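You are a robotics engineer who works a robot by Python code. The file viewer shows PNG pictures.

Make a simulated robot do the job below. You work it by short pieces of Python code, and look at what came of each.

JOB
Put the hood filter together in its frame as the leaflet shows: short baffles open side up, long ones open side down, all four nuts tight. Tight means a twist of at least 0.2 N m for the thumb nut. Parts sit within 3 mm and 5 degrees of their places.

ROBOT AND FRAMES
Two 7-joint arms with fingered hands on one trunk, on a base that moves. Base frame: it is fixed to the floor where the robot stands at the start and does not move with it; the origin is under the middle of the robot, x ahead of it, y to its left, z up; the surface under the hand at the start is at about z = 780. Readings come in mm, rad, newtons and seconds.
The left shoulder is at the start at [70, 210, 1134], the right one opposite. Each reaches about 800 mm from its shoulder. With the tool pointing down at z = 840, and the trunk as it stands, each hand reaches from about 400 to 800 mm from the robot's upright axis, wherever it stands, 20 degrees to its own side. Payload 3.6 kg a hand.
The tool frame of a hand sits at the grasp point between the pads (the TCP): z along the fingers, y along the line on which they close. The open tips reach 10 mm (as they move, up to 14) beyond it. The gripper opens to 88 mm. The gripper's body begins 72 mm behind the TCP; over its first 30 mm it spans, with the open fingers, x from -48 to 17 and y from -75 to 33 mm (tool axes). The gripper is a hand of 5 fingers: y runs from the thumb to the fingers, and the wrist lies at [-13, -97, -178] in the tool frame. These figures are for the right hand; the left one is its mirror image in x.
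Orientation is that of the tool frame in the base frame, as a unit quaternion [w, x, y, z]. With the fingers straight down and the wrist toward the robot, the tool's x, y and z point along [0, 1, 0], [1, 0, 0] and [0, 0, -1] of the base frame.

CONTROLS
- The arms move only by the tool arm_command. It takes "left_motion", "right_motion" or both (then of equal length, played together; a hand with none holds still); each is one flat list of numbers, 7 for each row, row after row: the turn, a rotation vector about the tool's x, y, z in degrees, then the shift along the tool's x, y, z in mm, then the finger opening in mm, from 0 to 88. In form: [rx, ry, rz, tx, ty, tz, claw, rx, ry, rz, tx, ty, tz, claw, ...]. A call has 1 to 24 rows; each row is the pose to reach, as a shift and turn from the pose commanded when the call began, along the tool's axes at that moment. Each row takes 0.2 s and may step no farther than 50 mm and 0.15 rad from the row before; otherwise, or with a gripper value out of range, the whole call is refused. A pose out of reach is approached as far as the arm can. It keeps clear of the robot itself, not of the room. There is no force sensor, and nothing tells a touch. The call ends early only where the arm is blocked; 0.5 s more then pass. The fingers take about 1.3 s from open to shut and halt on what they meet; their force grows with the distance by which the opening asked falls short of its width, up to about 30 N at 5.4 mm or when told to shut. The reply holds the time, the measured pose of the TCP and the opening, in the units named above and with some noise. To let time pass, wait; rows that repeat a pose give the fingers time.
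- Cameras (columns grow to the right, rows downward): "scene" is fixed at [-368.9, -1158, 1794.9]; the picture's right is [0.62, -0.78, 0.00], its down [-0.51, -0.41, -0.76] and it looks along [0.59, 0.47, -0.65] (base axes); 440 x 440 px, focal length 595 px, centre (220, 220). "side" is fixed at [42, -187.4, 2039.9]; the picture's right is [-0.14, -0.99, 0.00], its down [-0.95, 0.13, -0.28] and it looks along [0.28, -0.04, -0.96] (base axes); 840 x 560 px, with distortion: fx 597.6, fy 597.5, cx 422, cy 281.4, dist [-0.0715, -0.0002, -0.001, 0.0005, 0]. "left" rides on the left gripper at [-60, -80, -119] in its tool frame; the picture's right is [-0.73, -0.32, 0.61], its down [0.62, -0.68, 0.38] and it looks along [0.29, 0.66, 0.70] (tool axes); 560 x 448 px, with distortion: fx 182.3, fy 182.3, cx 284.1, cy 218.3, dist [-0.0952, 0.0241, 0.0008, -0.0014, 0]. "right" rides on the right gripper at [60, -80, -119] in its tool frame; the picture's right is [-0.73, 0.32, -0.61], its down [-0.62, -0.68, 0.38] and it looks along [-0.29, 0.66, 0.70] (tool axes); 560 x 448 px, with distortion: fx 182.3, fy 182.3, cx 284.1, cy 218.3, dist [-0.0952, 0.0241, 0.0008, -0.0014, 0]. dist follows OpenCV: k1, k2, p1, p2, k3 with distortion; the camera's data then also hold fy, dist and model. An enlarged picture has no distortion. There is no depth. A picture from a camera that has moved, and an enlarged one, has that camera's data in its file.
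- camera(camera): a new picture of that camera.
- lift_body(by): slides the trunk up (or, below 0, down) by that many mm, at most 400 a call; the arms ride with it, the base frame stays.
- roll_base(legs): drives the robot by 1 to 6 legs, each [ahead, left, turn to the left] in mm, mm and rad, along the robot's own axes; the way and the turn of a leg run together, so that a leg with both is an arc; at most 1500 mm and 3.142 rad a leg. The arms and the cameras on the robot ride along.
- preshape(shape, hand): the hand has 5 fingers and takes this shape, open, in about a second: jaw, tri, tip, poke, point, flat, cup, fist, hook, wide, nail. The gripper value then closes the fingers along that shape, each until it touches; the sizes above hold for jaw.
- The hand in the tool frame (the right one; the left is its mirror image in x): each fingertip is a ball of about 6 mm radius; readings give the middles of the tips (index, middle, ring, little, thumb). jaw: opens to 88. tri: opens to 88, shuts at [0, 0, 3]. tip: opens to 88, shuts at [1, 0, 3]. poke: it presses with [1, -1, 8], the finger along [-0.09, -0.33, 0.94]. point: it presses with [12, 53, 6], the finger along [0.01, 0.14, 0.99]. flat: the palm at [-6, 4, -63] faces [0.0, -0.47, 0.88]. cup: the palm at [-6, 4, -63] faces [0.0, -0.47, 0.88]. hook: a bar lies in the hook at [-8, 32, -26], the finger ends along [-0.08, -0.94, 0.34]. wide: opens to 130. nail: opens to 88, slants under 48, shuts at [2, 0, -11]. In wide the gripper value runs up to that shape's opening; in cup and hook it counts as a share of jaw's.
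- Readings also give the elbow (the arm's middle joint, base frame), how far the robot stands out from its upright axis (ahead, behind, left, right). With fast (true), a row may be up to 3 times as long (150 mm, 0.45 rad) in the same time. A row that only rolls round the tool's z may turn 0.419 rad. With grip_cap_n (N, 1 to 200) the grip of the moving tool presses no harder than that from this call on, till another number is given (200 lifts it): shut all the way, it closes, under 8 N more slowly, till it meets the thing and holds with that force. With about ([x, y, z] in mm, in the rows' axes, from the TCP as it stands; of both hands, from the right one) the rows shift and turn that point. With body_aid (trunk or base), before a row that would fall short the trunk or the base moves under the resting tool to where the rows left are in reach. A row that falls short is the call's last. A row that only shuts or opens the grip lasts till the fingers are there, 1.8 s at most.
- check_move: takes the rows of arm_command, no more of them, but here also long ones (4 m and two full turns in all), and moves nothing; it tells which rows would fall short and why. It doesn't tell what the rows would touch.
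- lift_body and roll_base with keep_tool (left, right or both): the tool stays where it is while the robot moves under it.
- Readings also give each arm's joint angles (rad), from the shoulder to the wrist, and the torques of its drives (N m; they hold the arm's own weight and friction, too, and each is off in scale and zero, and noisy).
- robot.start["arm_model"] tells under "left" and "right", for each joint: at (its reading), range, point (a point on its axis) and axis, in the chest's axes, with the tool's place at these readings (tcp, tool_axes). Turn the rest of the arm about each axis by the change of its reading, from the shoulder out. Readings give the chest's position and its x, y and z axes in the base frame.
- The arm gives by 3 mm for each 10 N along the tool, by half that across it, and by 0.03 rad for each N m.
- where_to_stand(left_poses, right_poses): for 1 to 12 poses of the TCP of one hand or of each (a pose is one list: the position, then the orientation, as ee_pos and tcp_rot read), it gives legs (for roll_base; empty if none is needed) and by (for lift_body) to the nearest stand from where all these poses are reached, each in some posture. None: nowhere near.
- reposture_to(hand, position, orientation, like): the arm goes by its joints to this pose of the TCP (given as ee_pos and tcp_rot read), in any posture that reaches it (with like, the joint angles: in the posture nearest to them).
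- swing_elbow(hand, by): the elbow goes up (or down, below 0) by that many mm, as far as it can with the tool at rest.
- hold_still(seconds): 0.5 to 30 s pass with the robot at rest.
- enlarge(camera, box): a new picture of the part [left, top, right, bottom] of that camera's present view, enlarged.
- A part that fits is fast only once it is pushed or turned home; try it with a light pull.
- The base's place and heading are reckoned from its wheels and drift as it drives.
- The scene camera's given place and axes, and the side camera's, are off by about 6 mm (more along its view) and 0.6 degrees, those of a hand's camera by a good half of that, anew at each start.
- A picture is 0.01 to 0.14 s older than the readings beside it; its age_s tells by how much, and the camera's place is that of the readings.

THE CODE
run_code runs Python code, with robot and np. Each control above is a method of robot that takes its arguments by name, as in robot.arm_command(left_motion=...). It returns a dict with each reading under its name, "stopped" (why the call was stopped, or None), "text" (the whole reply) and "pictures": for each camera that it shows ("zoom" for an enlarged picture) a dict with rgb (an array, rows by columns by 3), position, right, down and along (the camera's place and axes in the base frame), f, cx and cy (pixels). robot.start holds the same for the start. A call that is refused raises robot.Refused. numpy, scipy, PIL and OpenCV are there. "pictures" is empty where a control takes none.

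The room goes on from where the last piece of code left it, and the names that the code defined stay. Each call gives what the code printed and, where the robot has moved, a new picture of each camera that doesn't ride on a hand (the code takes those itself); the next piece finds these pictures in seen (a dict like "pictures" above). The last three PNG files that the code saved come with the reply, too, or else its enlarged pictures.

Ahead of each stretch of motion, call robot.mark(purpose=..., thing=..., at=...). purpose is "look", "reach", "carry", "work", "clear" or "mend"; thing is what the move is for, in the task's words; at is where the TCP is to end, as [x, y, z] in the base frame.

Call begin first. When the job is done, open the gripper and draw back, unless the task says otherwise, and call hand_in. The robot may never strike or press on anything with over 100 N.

Request:
begin()

```text
The code runs in /workdir/runs/start0.
t: 0.0
left_ee_pos: [536.6, -34.0, 1112.6]
left_tcp_rot: [-0.002, 0.707, 0.707, 0.001]
left_gripper_width: 87.7
left_shape: jaw
left_fingertips: [[-5.4, 49.3, 1.6], [8.7, 50.3, 3.5], [23.2, 50.2, 0.2], [36.0, 48.0, -16.2], [-0.1, -50.6, 0.9]]
left_joint angles: [2.082, 0.239, -1.702, 1.587, 1.435, -1.41, 1.367]
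left_joint torques: [15.47, 1.42, 6.28, -2.52, -0.66, 0.09, -0.02]
left_elbow: [337.7, 256.4, 1280.4]
right_ee_pos: [337.4, -386.2, 1044.5]
right_tcp_rot: [-0.001, 0.707, 0.707, 0.0]
right_gripper_width: 87.4
right_shape: jaw
right_fingertips: [[4.8, 48.9, 2.2], [-8.2, 50.9, 2.7], [-23.3, 50.2, -0.7], [-36.4, 47.7, -15.3], [-0.7, -50.1, 1.0]]
right_joint angles: [-1.141, 1.215, 1.621, 2.417, 1.506, -1.412, 0.497]
right_joint torques: [1.04, 4.42, 2.96, -2.13, -0.05, 0.34, -0.04]
right_elbow: [-1.3, -509.2, 1100.1]
trunk travel left (down, up): [-670.0, 270.0]
robot x, y, heading: [0.7, 1.4, 0.007]
stands out: [600.0, 267.0, 314.0, 573.0]
chest position: [2.4, -1.0, 1133.8]
chest axes: [[1.0, 0.0, -0.0019], [0.0, 1.0, 0.0015], [0.0019, -0.0015, 1.0]]
at 0 s; pictures: scene, side
```

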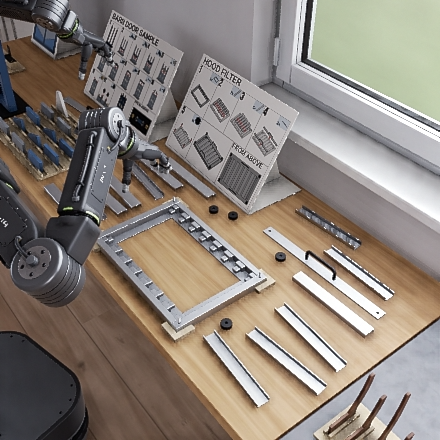

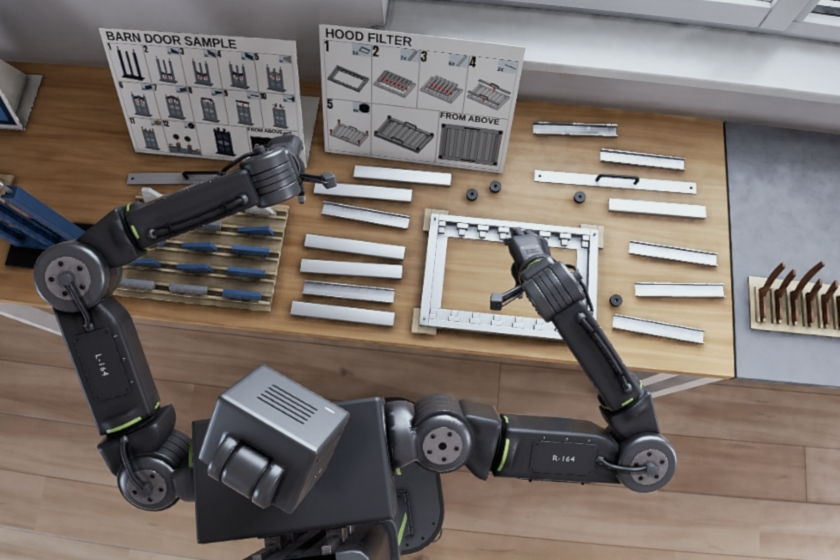

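```python
from PIL import Image
import cv2, json
print(robot.start.keys())
print(robot.start["arm_model"])
def save(p,name):
    Image.fromarray(np.asarray(p['rgb'] if isinstance(p,dict) else p).astype(np.uint8)).save(name)
r=robot.enlarge(camera='side',box=[315,20,530,180]); z=r['pictures']['zoom']; print({k:v for k,v in z.items() if k!='rgb'}, z['rgb'].shape); save(z,'a.png')
r=robot.enlarge(camera='scene',box=[160,50,305,215]); z=r['pictures']['zoom']; print({k:v for k,v in z.items() if k!='rgb'}, z['rgb'].shape); save(z,'b.png')
```

```text
dict_keys(['stopped', 'text', 't', 'left_ee_pos', 'left_tcp_rot', 'left_gripper_width', 'left_shape', 'left_fingertips', 'left_joint angles', 'left_joint torques', 'left_elbow', 'right_ee_pos', 'right_tcp_rot', 'right_gripper_width', 'right_shape', 'right_fingertips', 'right_joint angles', 'right_joint torques', 'right_elbow', 'trunk travel left (down, up)', 'robot x, y, heading', 'stands out', 'chest position', 'chest axes', 'pictures', 'arm_model'])
{'left': {'at': [2.08148, 0.23824, -1.70187, 1.58563, 1.43449, -1.41092, 1.36712], 'range': [[-1.15192, 2.96706], [-0.40143, 2.56563], [-2.56563, 2.56563], [0.03491, 2.51327], [-2.86234, 2.86234], [-1.41372, 1.41372], [-3.00197, 3.00197]], 'point': [[67.8, 144.1, 0.1], [67.8, 212.0, 0.0], [145.8, 233.8, 43.8], [335.4, 256.6, 146.1], [384.0, 173.0, 159.5], [434.6, -18.5, 158.6], [467.8, -18.5, 114.8]], 'axis': [[0.0, -1.0, 0.0015], [-0.4904, 0.0013, 0.8715], [-0.8469, -0.2368, -0.4762], [0.4594, 0.1256, -0.8793], [-0.2554, 0.9668, 0.0047], [-0.7804, -0.2033, -0.5913], [-0.6041, 0.0012, 0.7969]], 'slides': [False, False, False, False, False, False, False], 'tcp': [531.9, -31.4, -18.9], 'tool_axes': [[-0.0002, 1.0, -0.0017], [1.0, 0.0002, 0.0028], [0.0028, -0.0017, -1.0]]}, 'right': {'at':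 [-1.14197, 1.21405, 1.62176, 2.41815, 1.50639, -1.41215, 0.49707], 'range': [[-1.15192, 2.96706], [-0.40143, 2.56563], [-2.56563, 2.56563], [0.03491, 2.51327], [-2.86234, 2.86234], [-1.41372, 1.41372], [-3.00197, 3.00197]], 'point': [[67.8, -140.6, 0.5], [67.8, -208.6, 0.6], [38.6, -294.8, -12.7], [-5.4, -506.2, -31.0], [79.9, -487.9, 12.9], [235.7, -394.4, 91.7], [268.9, -394.4, 47.8]], 'axis': [[0.0, -1.0, 0.0015], [-0.4175, 0.0014, 0.9087], [-0.3173, -0.9373, -0.1444], [-0.4603, 0.0191, 0.8875], [0.7867, 0.4721, 0.3978], [0.381, -0.8783, 0.289], [0.604, -0.0002, -0.797]], 'slides': [False, False, False, False, False, False, False], 'tcp': [333.0, -381.9, -85.9], 'tool_axes': [[-0.001, 1.0, -0.001], [1.0, 0.001, 0.0027], [0.0027, -0.001, -1.0]]}}
{'position': array([  42. , -187.4, 2039.9]), 'right': array([-0.1365, -0.9906,  0.    ]), 'down': array([-0.9502,  0.1309, -0.283 ]), 'along': array([ 0.2803, -0.0386, -0.9591]), 'f': 2056.6, 'cx': 418.5, 'cy': 913.7, 'age_s': 0.028} (564, 840, 3)
{'position': array([ -368.9, -1158. ,  1794.9]), 'right': array([ 0.623 , -0.7822,  0.    ]), 'down': array([-0.5101, -0.4063, -0.7581]), 'along': array([ 0.593 ,  0.4723, -0.6521]), 'f': 1587.6, 'cx': 186.7, 'cy': 453.3, 'age_s': 0.03} (440, 440, 3)
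at 0 s; pictures: a.png, b.png
```

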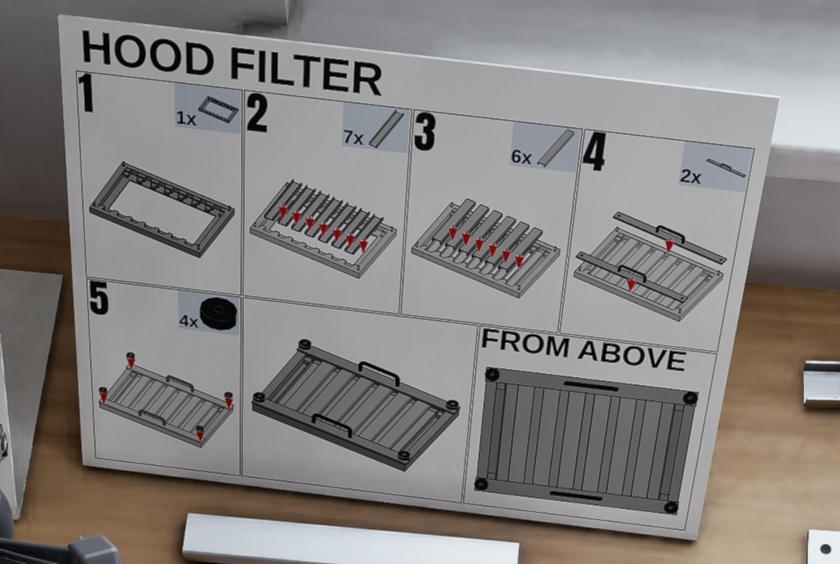

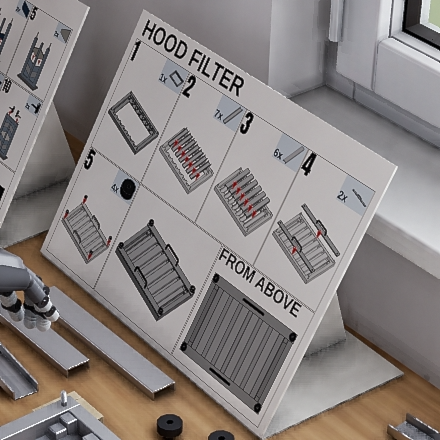

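```python
def zoom(cam,box,name):
    r=robot.enlarge(camera=cam,box=box); z=r['pictures']['zoom']; save(z,name); return z
za=zoom('side',[325,35,425,110],'a.png')
zb=zoom('side',[415,45,525,115],'b.png')
zc=zoom('side',[365,100,515,175],'c.png')
```

```text
at 0 s; pictures: a.png, b.png, c.png
```

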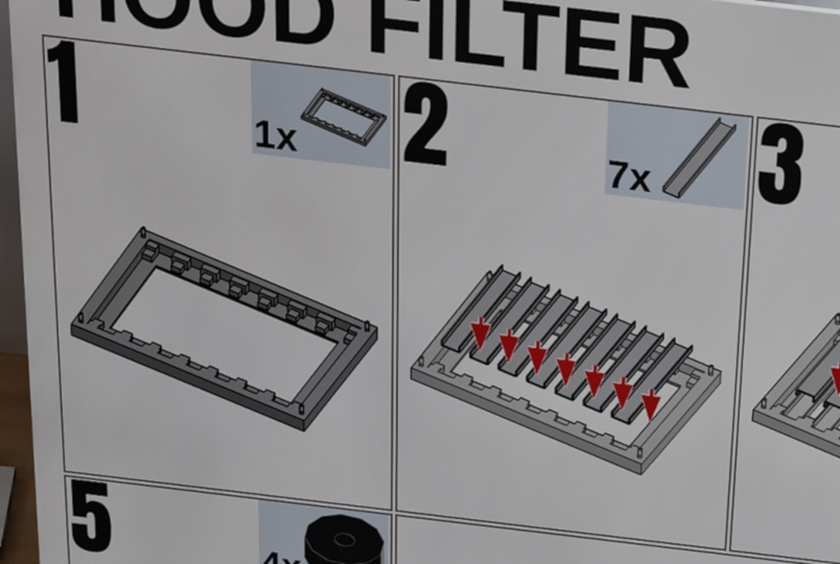

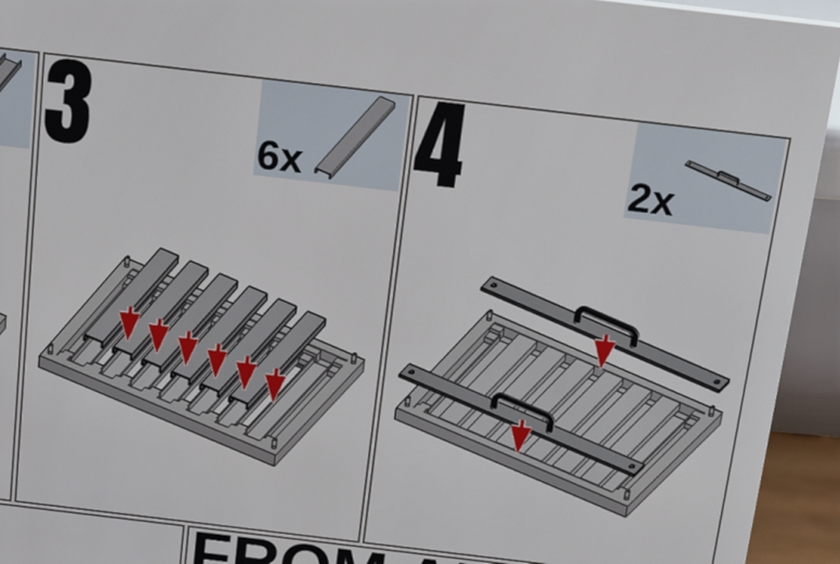

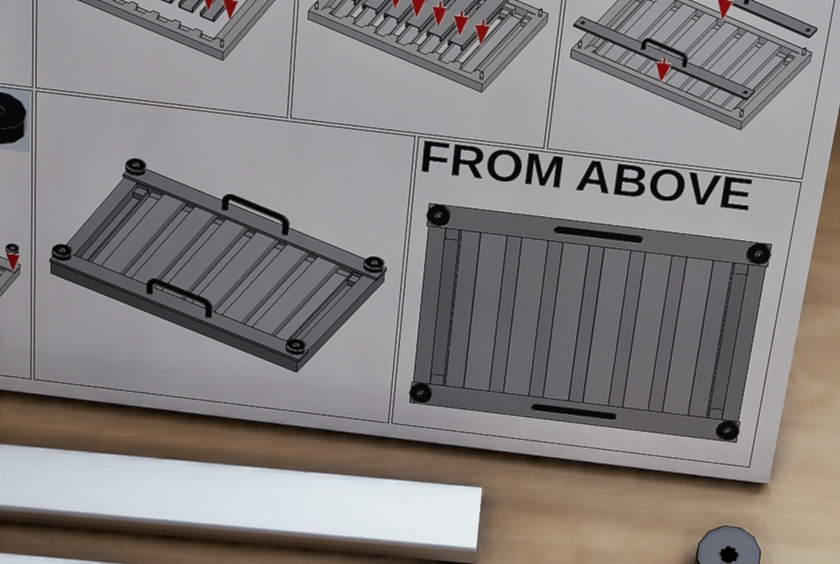

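```python
z1=zoom('side',[400,190,630,350],'a.png')
z2=zoom('side',[270,150,470,340],'b.png')
z3=zoom('side',[510,105,750,355],'c.png')
```

```text
at 0 s; pictures: a.png, b.png, c.png
```

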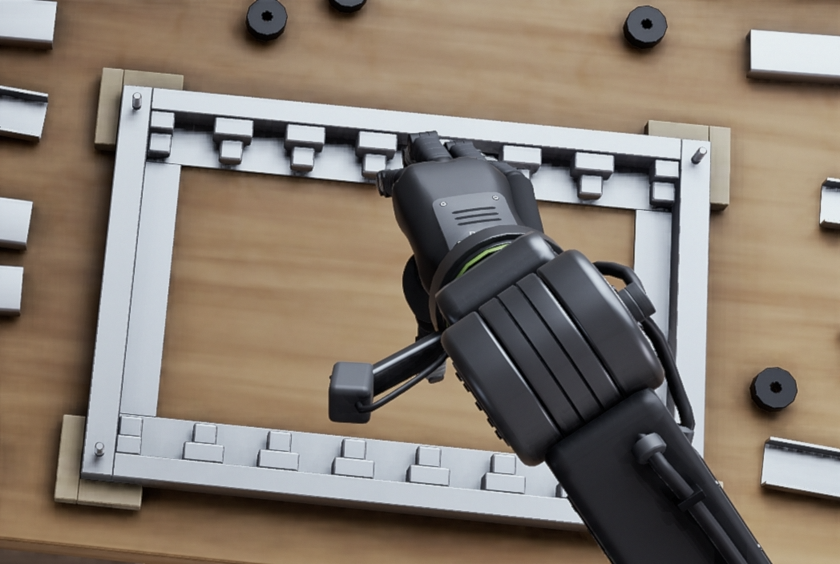

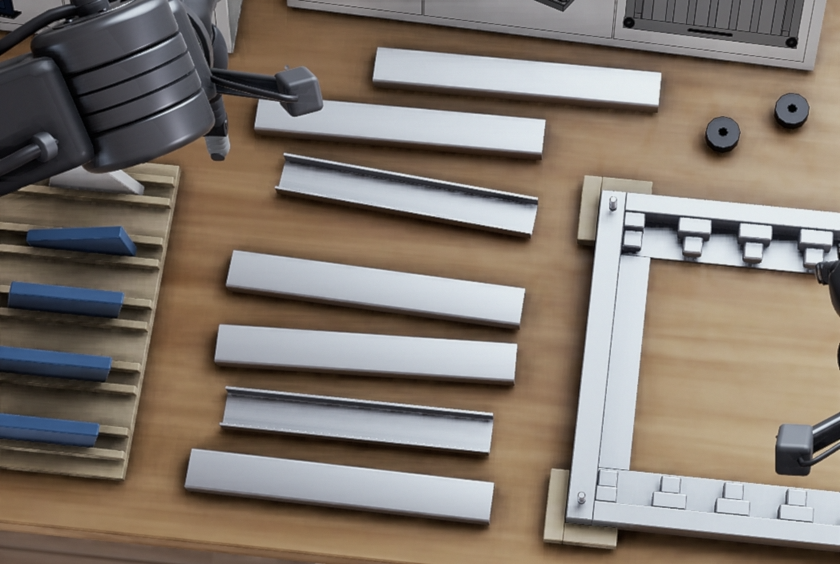

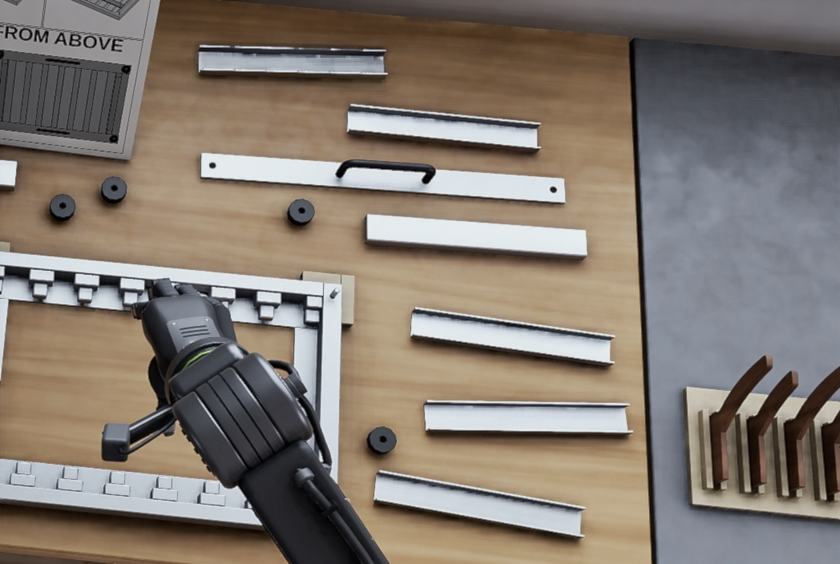

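```python
z4=zoom('side',[110,130,310,270],'a.png')
z5=zoom('side',[410,195,530,275],'b.png')
z6=zoom('side',[405,270,525,350],'c.png')
```

```text
at 0 s; pictures: a.png, b.png, c.png
```

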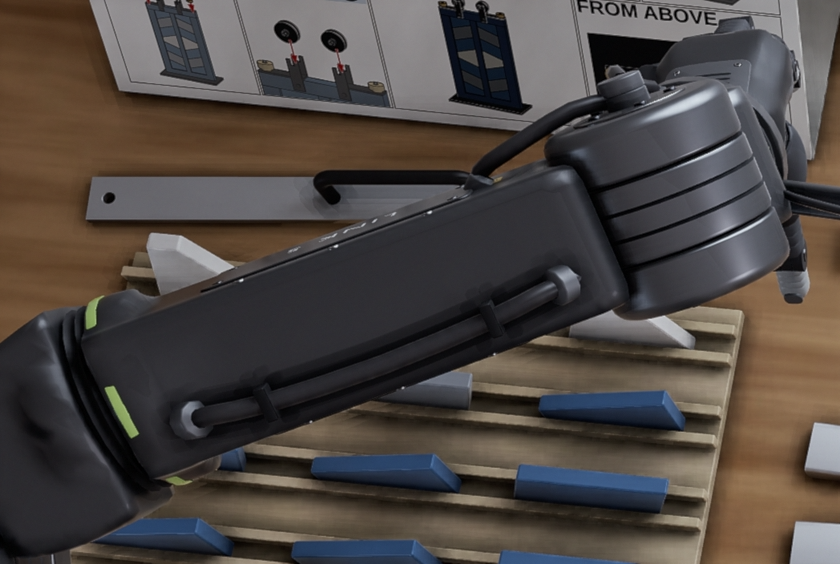

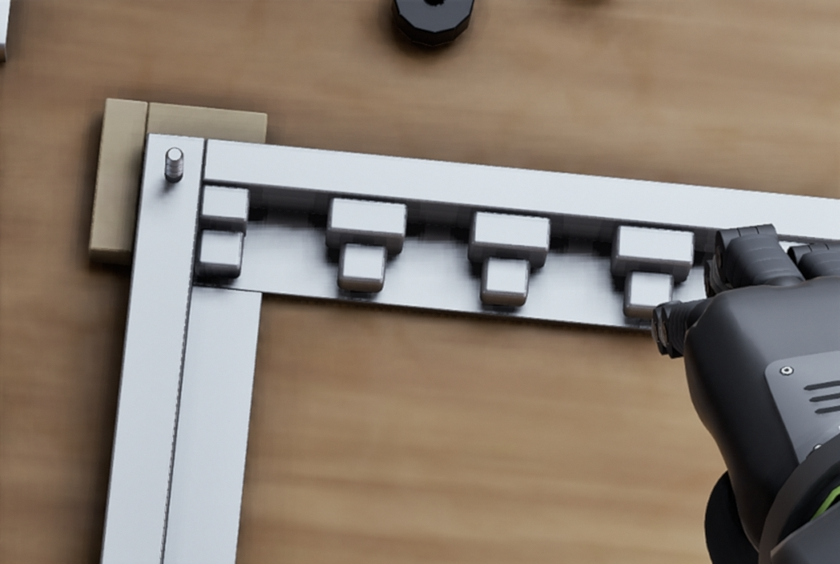

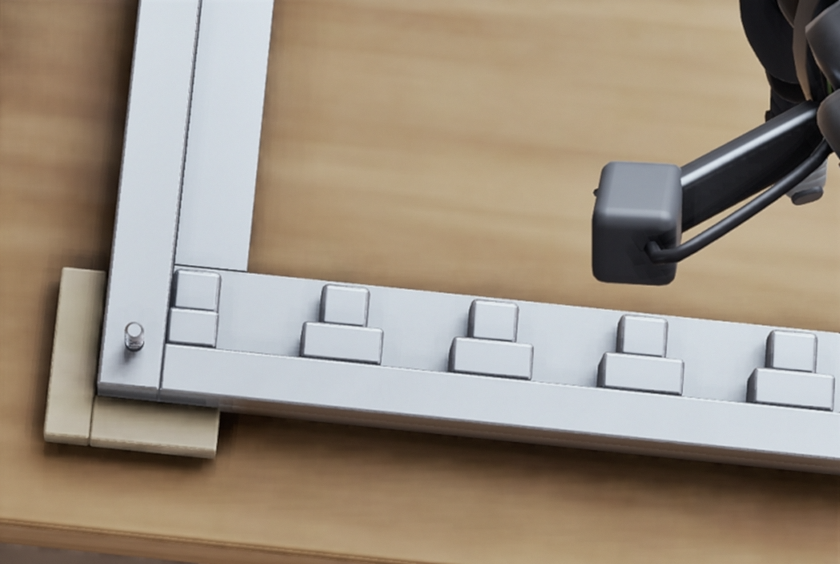

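```python
s1=zoom('scene',[90,170,290,370],'a.png')
s2=zoom('scene',[160,190,280,310],'b.png')
s3=zoom('scene',[130,255,250,375],'c.png')
```

```text
at 0 s; pictures: a.png, b.png, c.png
```

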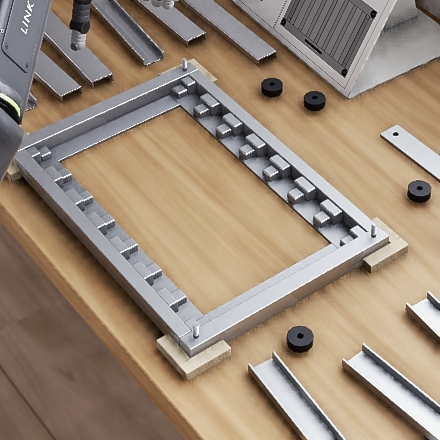

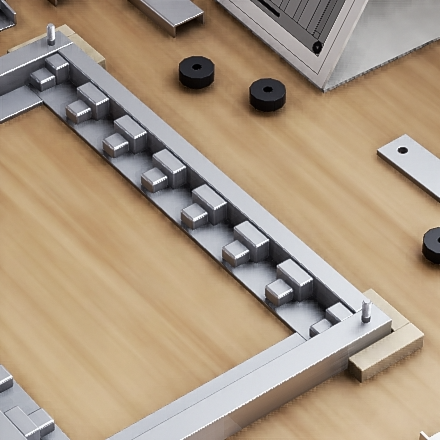

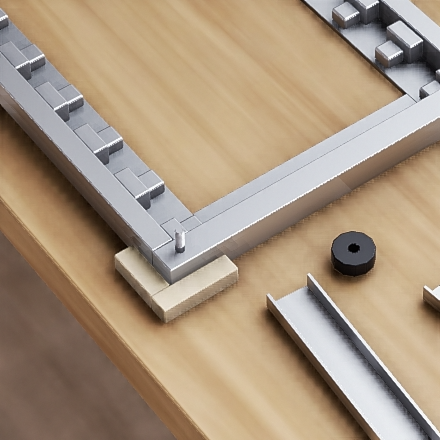

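```python
from scipy.spatial.transform import Rotation as Rot
from scipy.optimize import least_squares
np.set_printoptions(precision=2,suppress=True,linewidth=160)
def ray(p,u,v):
    if 'dist' in p and p['dist'] is not None:
        K=np.array([[p['f'],0,p['cx']],[0,p.get('fy',p['f']),p['cy']],[0,0,1]])
        xy=cv2.undistortPointsIter(np.array([[[u,v]]],float),K,np.array(p['dist'],float),None,None,(3,100,1e-9))[0,0]
    else: xy=[(u-p['cx'])/p['f'],(v-p['cy'])/p['f']]
    d=np.array(p['right'])*xy[0]+np.array(p['down'])*xy[1]+np.array(p['along'])
    return np.array(p['position'],float),d/np.linalg.norm(d)
def onz(p,u,v,z):
    o,d=ray(p,u,v); return o+d*(z-o[2])/d[2]
def proj(p,X):
    X=np.atleast_2d(X)-np.array(p['position'])
    c=np.stack([X@np.array(p['right']),X@np.array(p['down']),X@np.array(p['along'])],1)
    x=c[:,0]/c[:,2];y=c[:,1]/c[:,2]
    if 'dist' in p and p['dist'] is not None:
        k1,k2,p1,p2,k3=p['dist'];r2=x*x+y*y;s=1+k1*r2+k2*r2*r2+k3*r2**3
        x,y=x*s+2*p1*x*y+p2*(r2+2*x*x),y*s+p1*(r2+2*y*y)+2*p2*x*y
    return np.stack([x*p['f']+p['cx'],y*p.get('fy',p['f'])+p['cy']],1)
def tri(*obs):
    A=np.zeros((3,3));b=np.zeros(3);R=[]
    for p,u,v in obs:
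        o,d=ray(p,u,v);M=np.eye(3)-np.outer(d,d);A+=M;b+=M@o;R.append((o,M))
    X=np.linalg.solve(A,b);return X,[round(float(np.linalg.norm(M@(X-o))),2) for o,M in R]
print({k:v for k,v in robot.start['pictures']['side'].items() if k!='rgb'})
print('stud FL',tri((z5,175,155),(s2,51,27)))
print('stud FR',tri((z1,702,151),(s2,367,303)))
print('nut1',tri((z1,267,16),(s2,197,68)))
print('nut3',tri((z3,302,209),(s1,420,188)))
print('nut4',tri((z3,382,439),(s3,354,248)))
print('barhole',tri((z3,212.5,165.5),(s2,402.5,150)))
for n,(p,u,v,z) in dict(FLc=(z5,148,134,805),NLc=(z6,98,383,805),FRc=(z1,709,142,805),sFL=(z5,174,174,805),sNL=(z6,134,343,805),sFR=(z1,696,160,805)).items(): print(n,onz(p,u,v,z))
```

```text
{'position': array([  42. , -187.4, 2039.9]), 'right': array([-0.14, -0.99,  0.  ]), 'down': array([-0.95,  0.13, -0.28]), 'along': array([ 0.28, -0.04, -0.96]), 'f': 597.6, 'cx': 422.0, 'cy': 281.4, 'fy': 597.5, 'dist': array([-0.07, -0.  , -0.  ,  0.  ,  0.  ]), 'model': 'radial', 'age_s': 0.028}
stud FL (array([ 541.93, -283.01,  799.34]), [8.34, 8.34])
stud FR (array([ 454.5 , -630.5 ,  803.06]), [8.59, 8.59])
nut1 (array([ 596.01, -377.4 ,  774.67]), [8.97, 8.97])
nut3 (array([ 556.01, -622.96,  778.14]), [9.64, 9.64])
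nut4 (array([ 303.05, -649.73,  780.22]), [7.9, 7.9])
barhole (array([ 622.97, -543.21,  767.74]), [9.3, 9.3])
FLc [ 556.09 -278.85  805.  ]
NLc [ 309.72 -217.92  805.  ]
FRc [ 467.29 -640.52  805.  ]
sFL [ 541.35 -285.12  805.  ]
sNL [ 320.49 -230.4   805.  ]
sFR [ 456.5  -629.72  805.  ]
at 0 s; pictures: none, as the robot has not moved
```

```python
r=robot.camera(camera='right'); pr0=r['pictures']['right']; save(pr0,'a.png'); print({k:v for k,v in pr0.items() if k!='rgb'})
r=robot.camera(camera='left'); pl0=r['pictures']['left']; save(pl0,'b.png'); print({k:v for k,v in pl0.items() if k!='rgb'})
print(r['text'])
```

```text
{'position': array([ 257.8, -325. , 1163.9]), 'right': array([ 0.32, -0.73,  0.61]), 'down': array([-0.68, -0.62, -0.38]), 'along': array([ 0.66, -0.29, -0.7 ]), 'f': 182.3, 'cx': 284.1, 'cy': 218.3, 'fy': 182.3, 'dist': array([-0.1 ,  0.02,  0.  , -0.  ,  0.  ]), 'model': 'radial', 'age_s': 0.042}
{'position': array([ 455.9,  -94.8, 1232.2]), 'right': array([-0.32, -0.73, -0.61]), 'down': array([-0.68,  0.62, -0.38]), 'along': array([ 0.66,  0.29, -0.7 ]), 'f': 182.3, 'cx': 284.1, 'cy': 218.3, 'fy': 182.3, 'dist': array([-0.1 ,  0.02,  0.  , -0.  ,  0.  ]), 'model': 'radial', 'age_s': 0.045}
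taken
at 0 s; pictures: a.png, b.png
```

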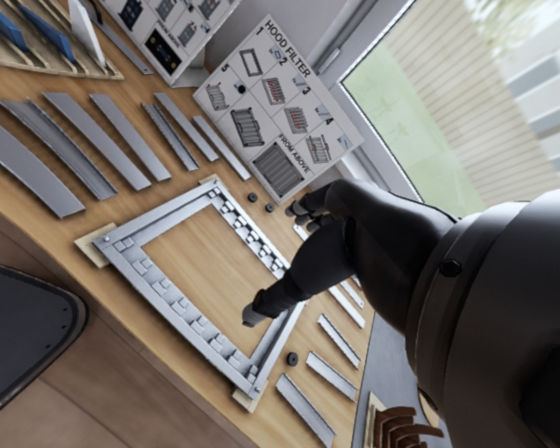

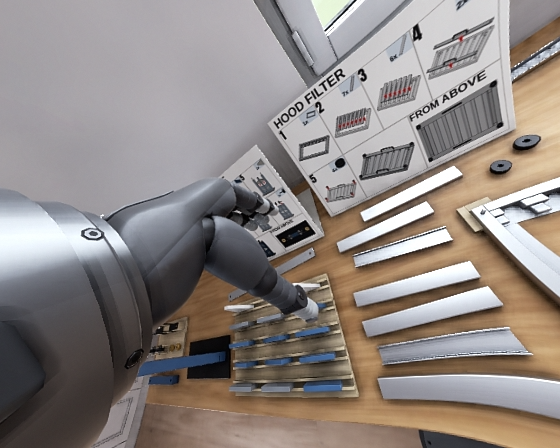

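```python
h1=zoom('right',[180,160,290,250],'a.png')
h2=zoom('right',[70,210,180,300],'b.png')
h3=zoom('right',[210,330,320,420],'c.png')
for h in (h1,h2,h3): print(h['f'],h['cx'],h['cy'],h['rgb'].shape)
```

```text
870.8 523.6 289.5 (445, 560, 3)
800.5 1029.9 46.9 (445, 560, 3)
770.4 366.7 -488.4 (445, 560, 3)
at 0 s; pictures: a.png, b.png, c.png
```

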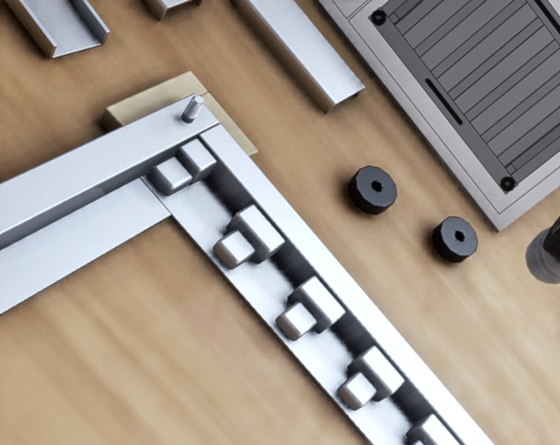

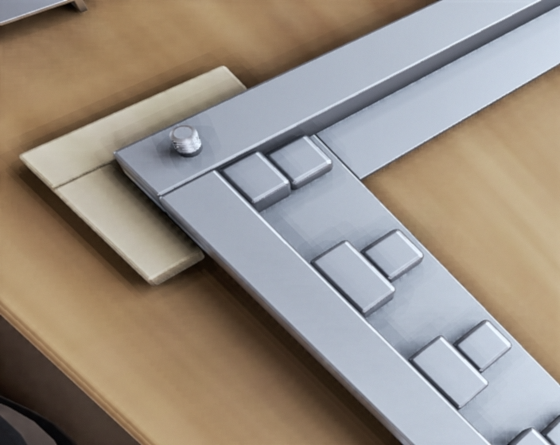

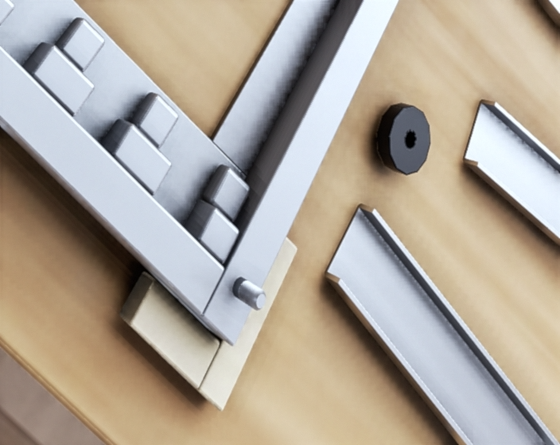

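```python
g1=zoom('left',[445,120,555,240],'a.png')
g2=zoom('left',[215,235,335,320],'b.png')
z7=zoom('side',[520,180,640,260],'c.png')
```

```text
at 0 s; pictures: a.png, b.png, c.png
```

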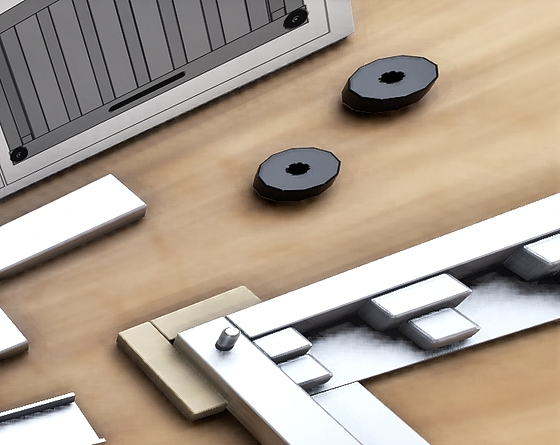

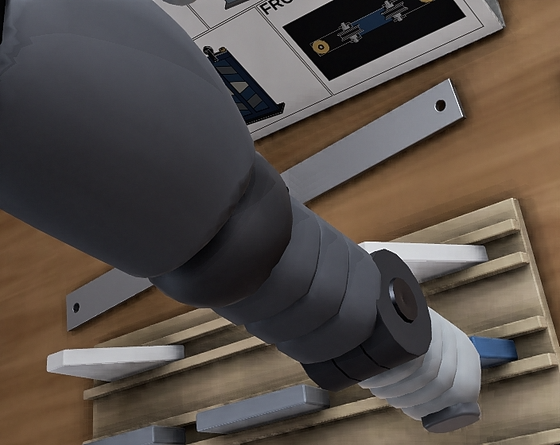

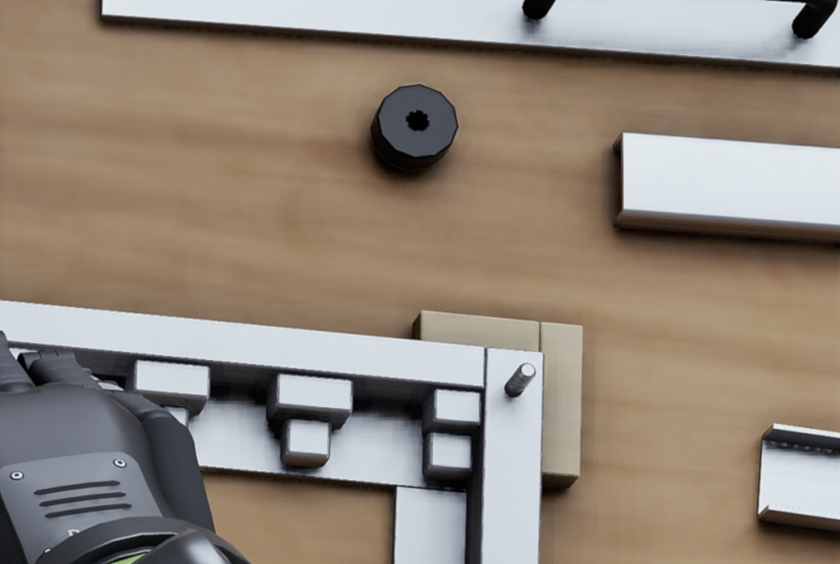

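```python
for p in (za,zb,zc,z1,z2,z3,z4,z5,z6,z7): p['cam']='side'
for p in (s1,s2,s3): p['cam']='scene'
for p in (h1,h2,h3,pr0): p['cam']='right'
for p in (g1,g2,pl0): p['cam']='left'
CAL={c:np.zeros(6) for c in ('side','scene','left','right')}
def corr(p,c=None):
    c=CAL[p['cam']] if c is None else c
    R=np.stack([p['right'],p['down'],p['along']],1)
    U,_,Vt=np.linalg.svd(R);R=U@Vt
    q=dict(p);q['position']=np.array(p['position'])+R@c[:3]
    R2=R@Rot.from_rotvec(np.radians(c[3:6])).as_matrix()
    q['right'],q['down'],q['along']=R2.T
    return q
OBS={
'sFL':[(z5,175,154),(s2,51,26),(h1,197,100),(g1,231,331)],
'sFR':[(z7,527,370),(s2,367,302.5)],
'sNL':[(z6,134,329),(h2,183,133)],
'sNR':[(s3,180.5,233),(h3,259,300)],
'n1':[(z1,267,16),(z2,723,132),(s2,197,68),(h1,377,186),(g1,297,169)],
'n2':[(z2,792,108),(s2,268,90),(h1,460,236),(g1,393,77)],
'n3':[(z7,418,120),(s1,420,188)],
'n4':[(z3,382,439),(s3,354,248),(h3,410,139)],
'cFL':[(z5,148,134),(g1,175,337)],
'cNL':[(z6,98,382),(h2,114,152)],
'cNR':[(h3,234,344),(s3,171,270)],
'cFR':[(z7,544,352),(s2,392,319)],
'iFL':[(z5,262,292),(h1,172,214),(g1,359,381),(s2,43,104)],
'iNL':[(z6,248,270),(h2,361,179)],
'iFR':[(z7,396,486),(s2,306,336)],
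'kFL':[(z5,107,98),(g1,117,335)],
'kNL':[(z6,44,440),(h2,19,156)],
'b2L':[(z4,108.5,198),(g2,76.5,307)],
'b1L':[(z3,212.5,165.5),(s2,402.5,150)],
}
names=list(OBS);cams=['side','scene','left','right']
def res(x):
    out=[]
    C={c:x[6*i:6*i+6] for i,c in enumerate(cams)};P=x[24:].reshape(-1,3)
    for i,n in enumerate(names):
        for p,u,v in OBS[n]: out+=list((proj(corr(p,C[p['cam']]),P[i])[0]-[u,v])/1.0)
    for c in cams:
        s=1 if c in('side','scene') else .55
        out+=list(C[c]/(np.array([4,4,8,.4,.4,.4])*s))
    I=names.index
    for grp in (['sFL','sFR','sNL','sNR'],['n1','n2','n3','n4'],['cFL','cNL','cNR','cFR'],['iFL','iNL','iFR'],['kFL','kNL'],['b2L','b1L']):
        zz=P[[I(g) for g in grp],2];out+=list((zz-zz.mean())/.2)
    return np.array(out)
x0=np.concatenate([np.zeros(24)]+[tri(*OBS[n])[0] for n in names])
s=least_squares(res,x0,loss='soft_l1');print(s.cost)
for i,c in enumerate(cams): CAL[c]=s.x[6*i:6*i+6];print(c,CAL[c])
PT=dict(zip(names,s.x[24:].reshape(-1,3)))
for n in names: print(n,PT[n],[ (proj(corr(p),PT[n])[0]-[u,v]).round(1).tolist() for p,u,v in OBS[n]])
for a,b in (('sFL','sFR'),('sNL','sNR'),('sFL','sNL'),('sFR','sNR'),('cFL','cFR'),('cFL','cNL')):
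    d=PT[a]-PT[b];print(a,b,np.linalg.norm(d),np.degrees(np.arctan2(d[1],d[0])))
```

```text
29.0425353789964
side [-2.2   0.06 -5.39 -0.08 -0.32 -0.  ]
scene [-0.08 -1.58 -0.33  0.78  0.06 -0.15]
left [ 1.36  0.97  0.28  0.05 -0.03  0.18]
right [ 0.95 -0.37  1.54  0.21 -0.1   0.11]
sFL [ 542.51 -275.78  818.58] [[-0.3, -0.1], [-0.2, 1.6], [2.3, -0.1], [0.0, 0.9]]
sFR [ 457.09 -621.38  818.56] [[-0.1, 0.3], [0.6, -0.2]]
sNL [ 320.66 -221.22  818.56] [[0.0, 0.7], [0.3, -0.4]]
sNR [ 235.7  -566.94  818.53] [[-0.5, -0.2], [0.4, 0.0]]
n1 [ 596.35 -369.29  794.27] [[-0.2, -0.3], [-0.1, -0.5], [-0.2, -0.2], [-0.1, -0.4], [0.6, 0.0]]
n2 [ 608.49 -425.8   794.34] [[0.4, 0.1], [0.1, 0.2], [-0.1, 0.0], [-0.2, 0.1]]
n3 [ 556.85 -613.52  794.32] [[-0.0, 0.0], [0.1, 0.1]]
n4 [ 306.35 -640.71  794.33] [[0.5, 0.1], [0.1, 0.1], [-0.3, -0.2]]
cFL [ 557.21 -268.6   802.57] [[-2.7, -0.1], [1.9, -1.5]]
cNL [ 309.66 -208.87  802.59] [[0.8, -0.1], [-0.4, -0.5]]
cNR [ 220.84 -572.54  802.67] [[-0.4, -0.2], [0.4, 0.7]]
cFR [ 467.9  -633.82  802.64] [[-0.2, 0.0], [0.3, 0.3]]
iFL [ 505.43 -299.8   783.35] [[1.0, 0.4], [-0.1, 0.8], [-1.4, 0.6], [0.5, -0.8]]
iNL [ 342.66 -259.86  783.3 ] [[-0.3, 0.2], [0.3, 0.1]]
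iFR [ 435.59 -583.47  783.23] [[0.7, -0.2], [-8.2, -2.4]]
kFL [ 576.99 -258.88  788.67] [[-0.0, 0.5], [-0.3, -1.0]]
kNL [ 298.24 -190.15  788.66] [[-0.3, -4.1], [-0.3, 1.6]]
b2L [752.93 417.62 785.51] [[0.0, -0.1], [-0.0, 0.1]]
b1L [ 623.83 -534.06  785.51] [[-0.1, -0.0], [0.0, 0.0]]
sFL sFR 356.00409085304057 76.11529934102619
sNL sNR 356.0088762122417 76.19402012530962
sFL sNL 228.46943141035206 -13.816591155593429
sFR sNR 227.9803062540113 -13.815327250083426
cFL cFR 375.9845199925734 76.25909336238631
cFL cNL 254.65884272316225 -13.564058945226233
at 0 s; pictures: none, as the robot has not moved
```

```python
FC=np.mean([PT[k] for k in ('sFL','sFR','sNL','sNR')],0)[:2]; FT=np.radians(-13.83)
def Rz(t): return Rot.from_rotvec([0,0,t]).as_matrix()
def toF(X): X=np.array(X,float);return (X-[*FC,0])@Rz(FT)
def fromF(X): return np.array(X,float)@Rz(FT).T+[*FC,0]
def T(*o):
    X,e=tri(*[(corr(p),u,v) for p,u,v in o]);return toF(X),e
print('wide1 far',T((z5,368,217),(g1,423,296),(h1,258,229)))
print('narrow1 far',T((z5,363,261),(g1,442,324),(h1,235,247)))
print('wide2 far',T((z5,511,231),(h1,321,301),(s2,131,126)))
print('narrow2 far',T((z5,506,276),(h1,299,319),(s2,115,141)))
print('wide1 near',T((z6,343,343),(h2,353,274)))
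print('narrow1 near',T((z6,346,305),(h2,394,252)))
print('end hi near',T((z6,193,327),(h2,254,178)))
print('end lo near',T((z6,198,289),(h2,301,160)))
def rect(p,z,a0,a1,b0,b1,s=6,grid=10):
    p=corr(p);A,B=np.meshgrid(np.arange(a1,a0,-1/s),np.arange(b1,b0,-1/s),indexing='ij')
    uv=proj(p,fromF(np.stack([A.ravel(),B.ravel(),np.full(A.size,z)],1))).astype(np.float32)
    im=cv2.remap(np.ascontiguousarray(p['rgb']).astype(np.uint8),uv[:,0].reshape(A.shape),uv[:,1].reshape(A.shape),cv2.INTER_CUBIC)
    if grid:
        for a in range(int(np.ceil(a0/grid))*grid,int(a1)+1,grid):
            y=int(round((a1-a)*s));cv2.line(im,(0,y),(8,y),(255,0,0),1);cv2.putText(im,str(a),(10,y+4),0,.35,(255,0,0),1)
            for b in range(int(np.ceil(b0/grid))*grid,int(b1)+1,grid):
                x=int(round((b1-b)*s));cv2.circle(im,(x,y),1,(255,0,0),-1)
        for b in range(int(np.ceil(b0/grid))*grid,int(b1)+1,grid):
            x=int(round((b1-b)*s));cv2.putText(im,str(b),(x-10,12),0,.35,(255,0,0),1)
    return im
save(rect(z5,793,70,135,50,200),'a.png');save(rect(z6,793,-135,-70,50,200),'b.png')
```

```text
wide1 far (array([106.1 , 114.91, 799.92]), [0.66, 0.6, 1.16])
narrow1 far (array([ 94.14, 114.94, 792.35]), [0.44, 0.57, 0.94])
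wide2 far (array([106.42,  69.02, 800.64]), [0.06, 1.26, 1.2])
narrow2 far (array([ 93.13,  69.01, 794.52]), [0.27, 0.58, 0.33])
wide1 near (array([-107.68,  114.87,  802.71]), [0.42, 0.42])
narrow1 near (array([-93.98, 114.72, 794.79]), [0.25, 0.25])
end hi near (array([-107.38,  160.52,  799.62]), [0.26, 0.26])
end lo near (array([-93.65, 160.28, 792.38]), [0.3, 0.3])
at 0 s; pictures: a.png, b.png
```

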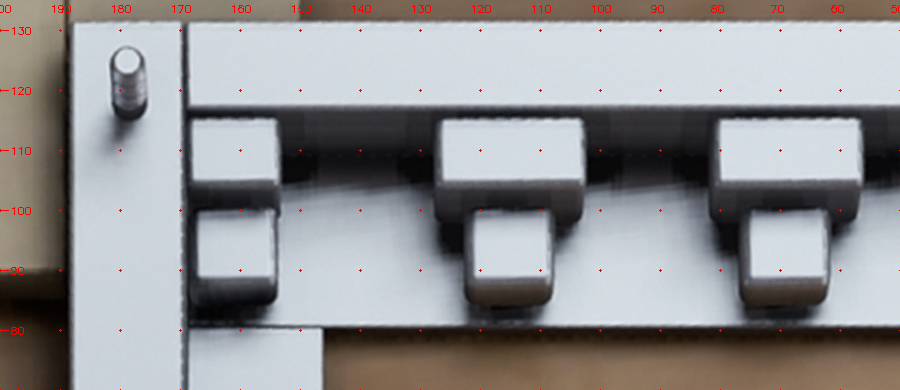

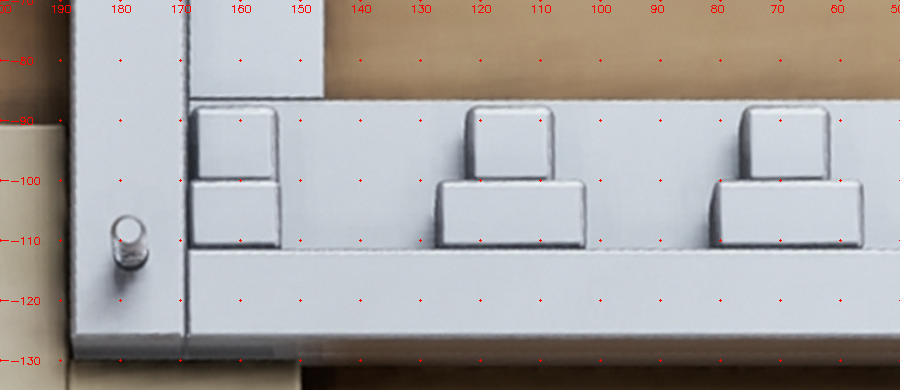

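```python
def Z(cam,box):
    z=robot.enlarge(camera=cam,box=[int(round(b)) for b in box])['pictures']['zoom'];z['cam']=cam;return z
side0=robot.start['pictures']['side'];side0['cam']='side'
zR1=Z('side',[595,265,735,358]);zR2=Z('side',[590,190,730,283]);zR3=Z('side',[520,110,700,230])
zL1=Z('side',[280,250,420,343]);zL2=Z('side',[290,185,430,278]);zL3=Z('side',[310,145,460,245])
save(rect(zR1,792,-150,20,-440,-200,s=4),'a.png');save(rect(zL1,792,-150,20,215,470,s=4),'b.png');save(rect(zR2,792,20,220,-440,-190,s=4),'c.png')
```

```text
at 0 s; pictures: a.png, b.png, c.png
```

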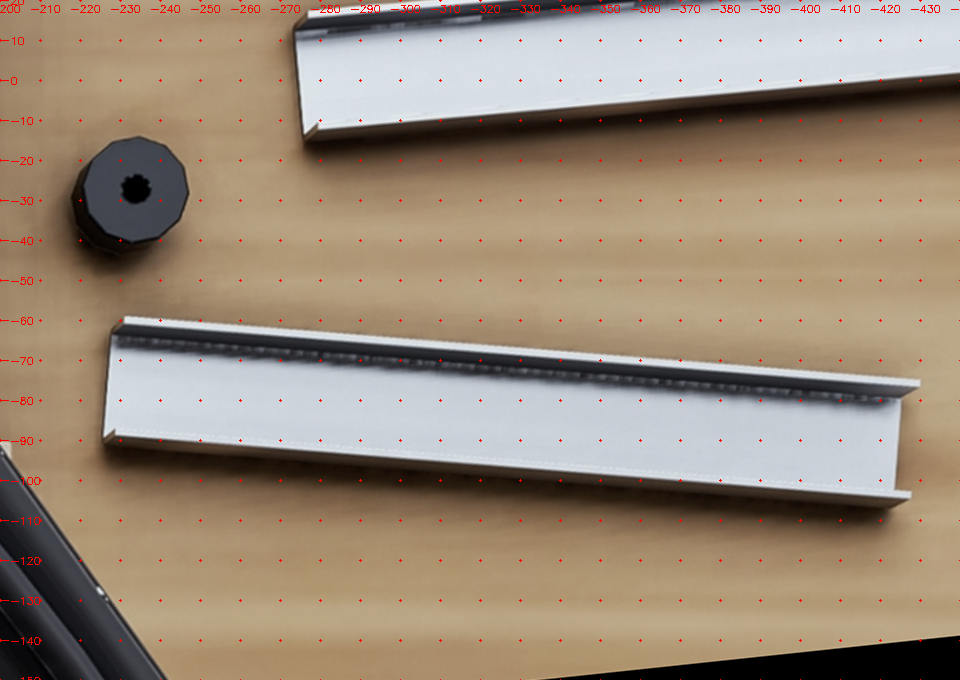

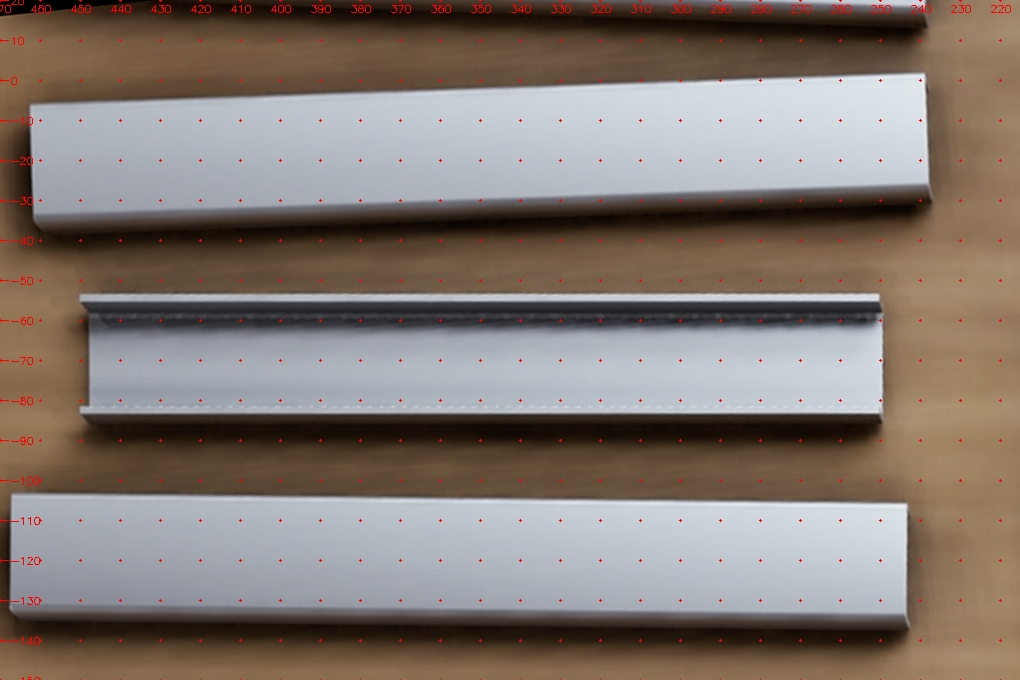

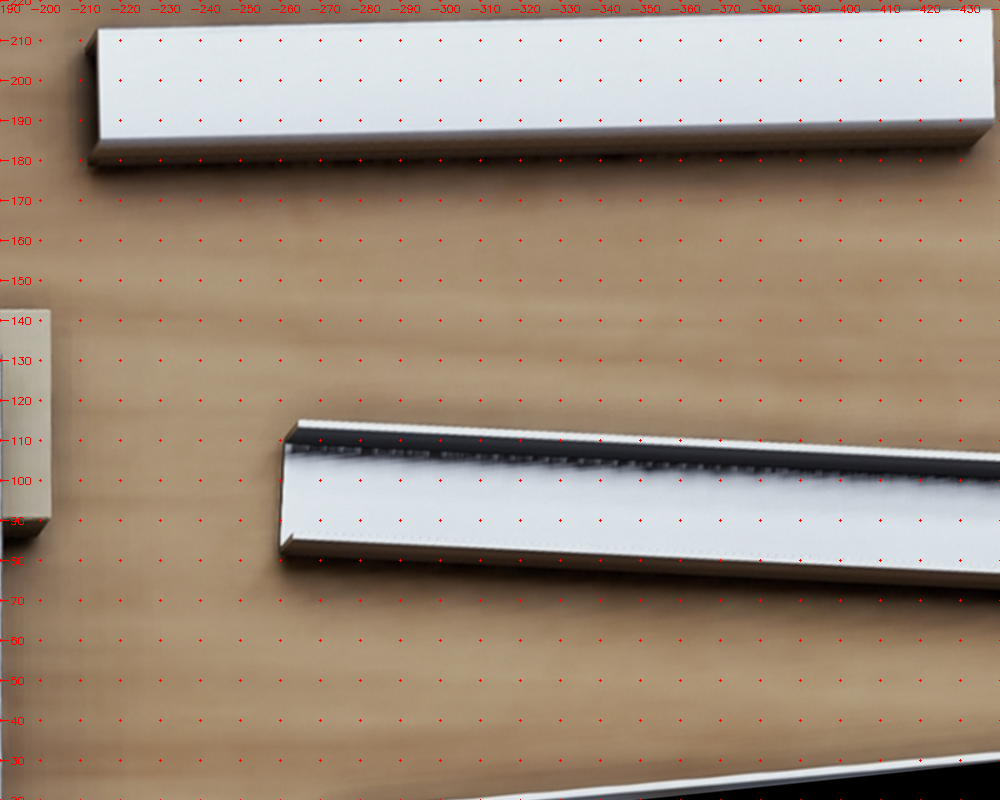

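```python
save(rect(side0,792,-700,560,-560,1000,s=0.7,grid=100),'a.png')
save(rect(zR3,792,200,480,-480,-40,s=2.4,grid=20),'b.png');save(rect(z2,792,0,300,100,500,s=2.5,grid=20),'c.png')
print(toF([0,0,0]))
```

```text
[-478.43  316.13    0.  ]
at 0 s; pictures: a.png, b.png, c.png
```

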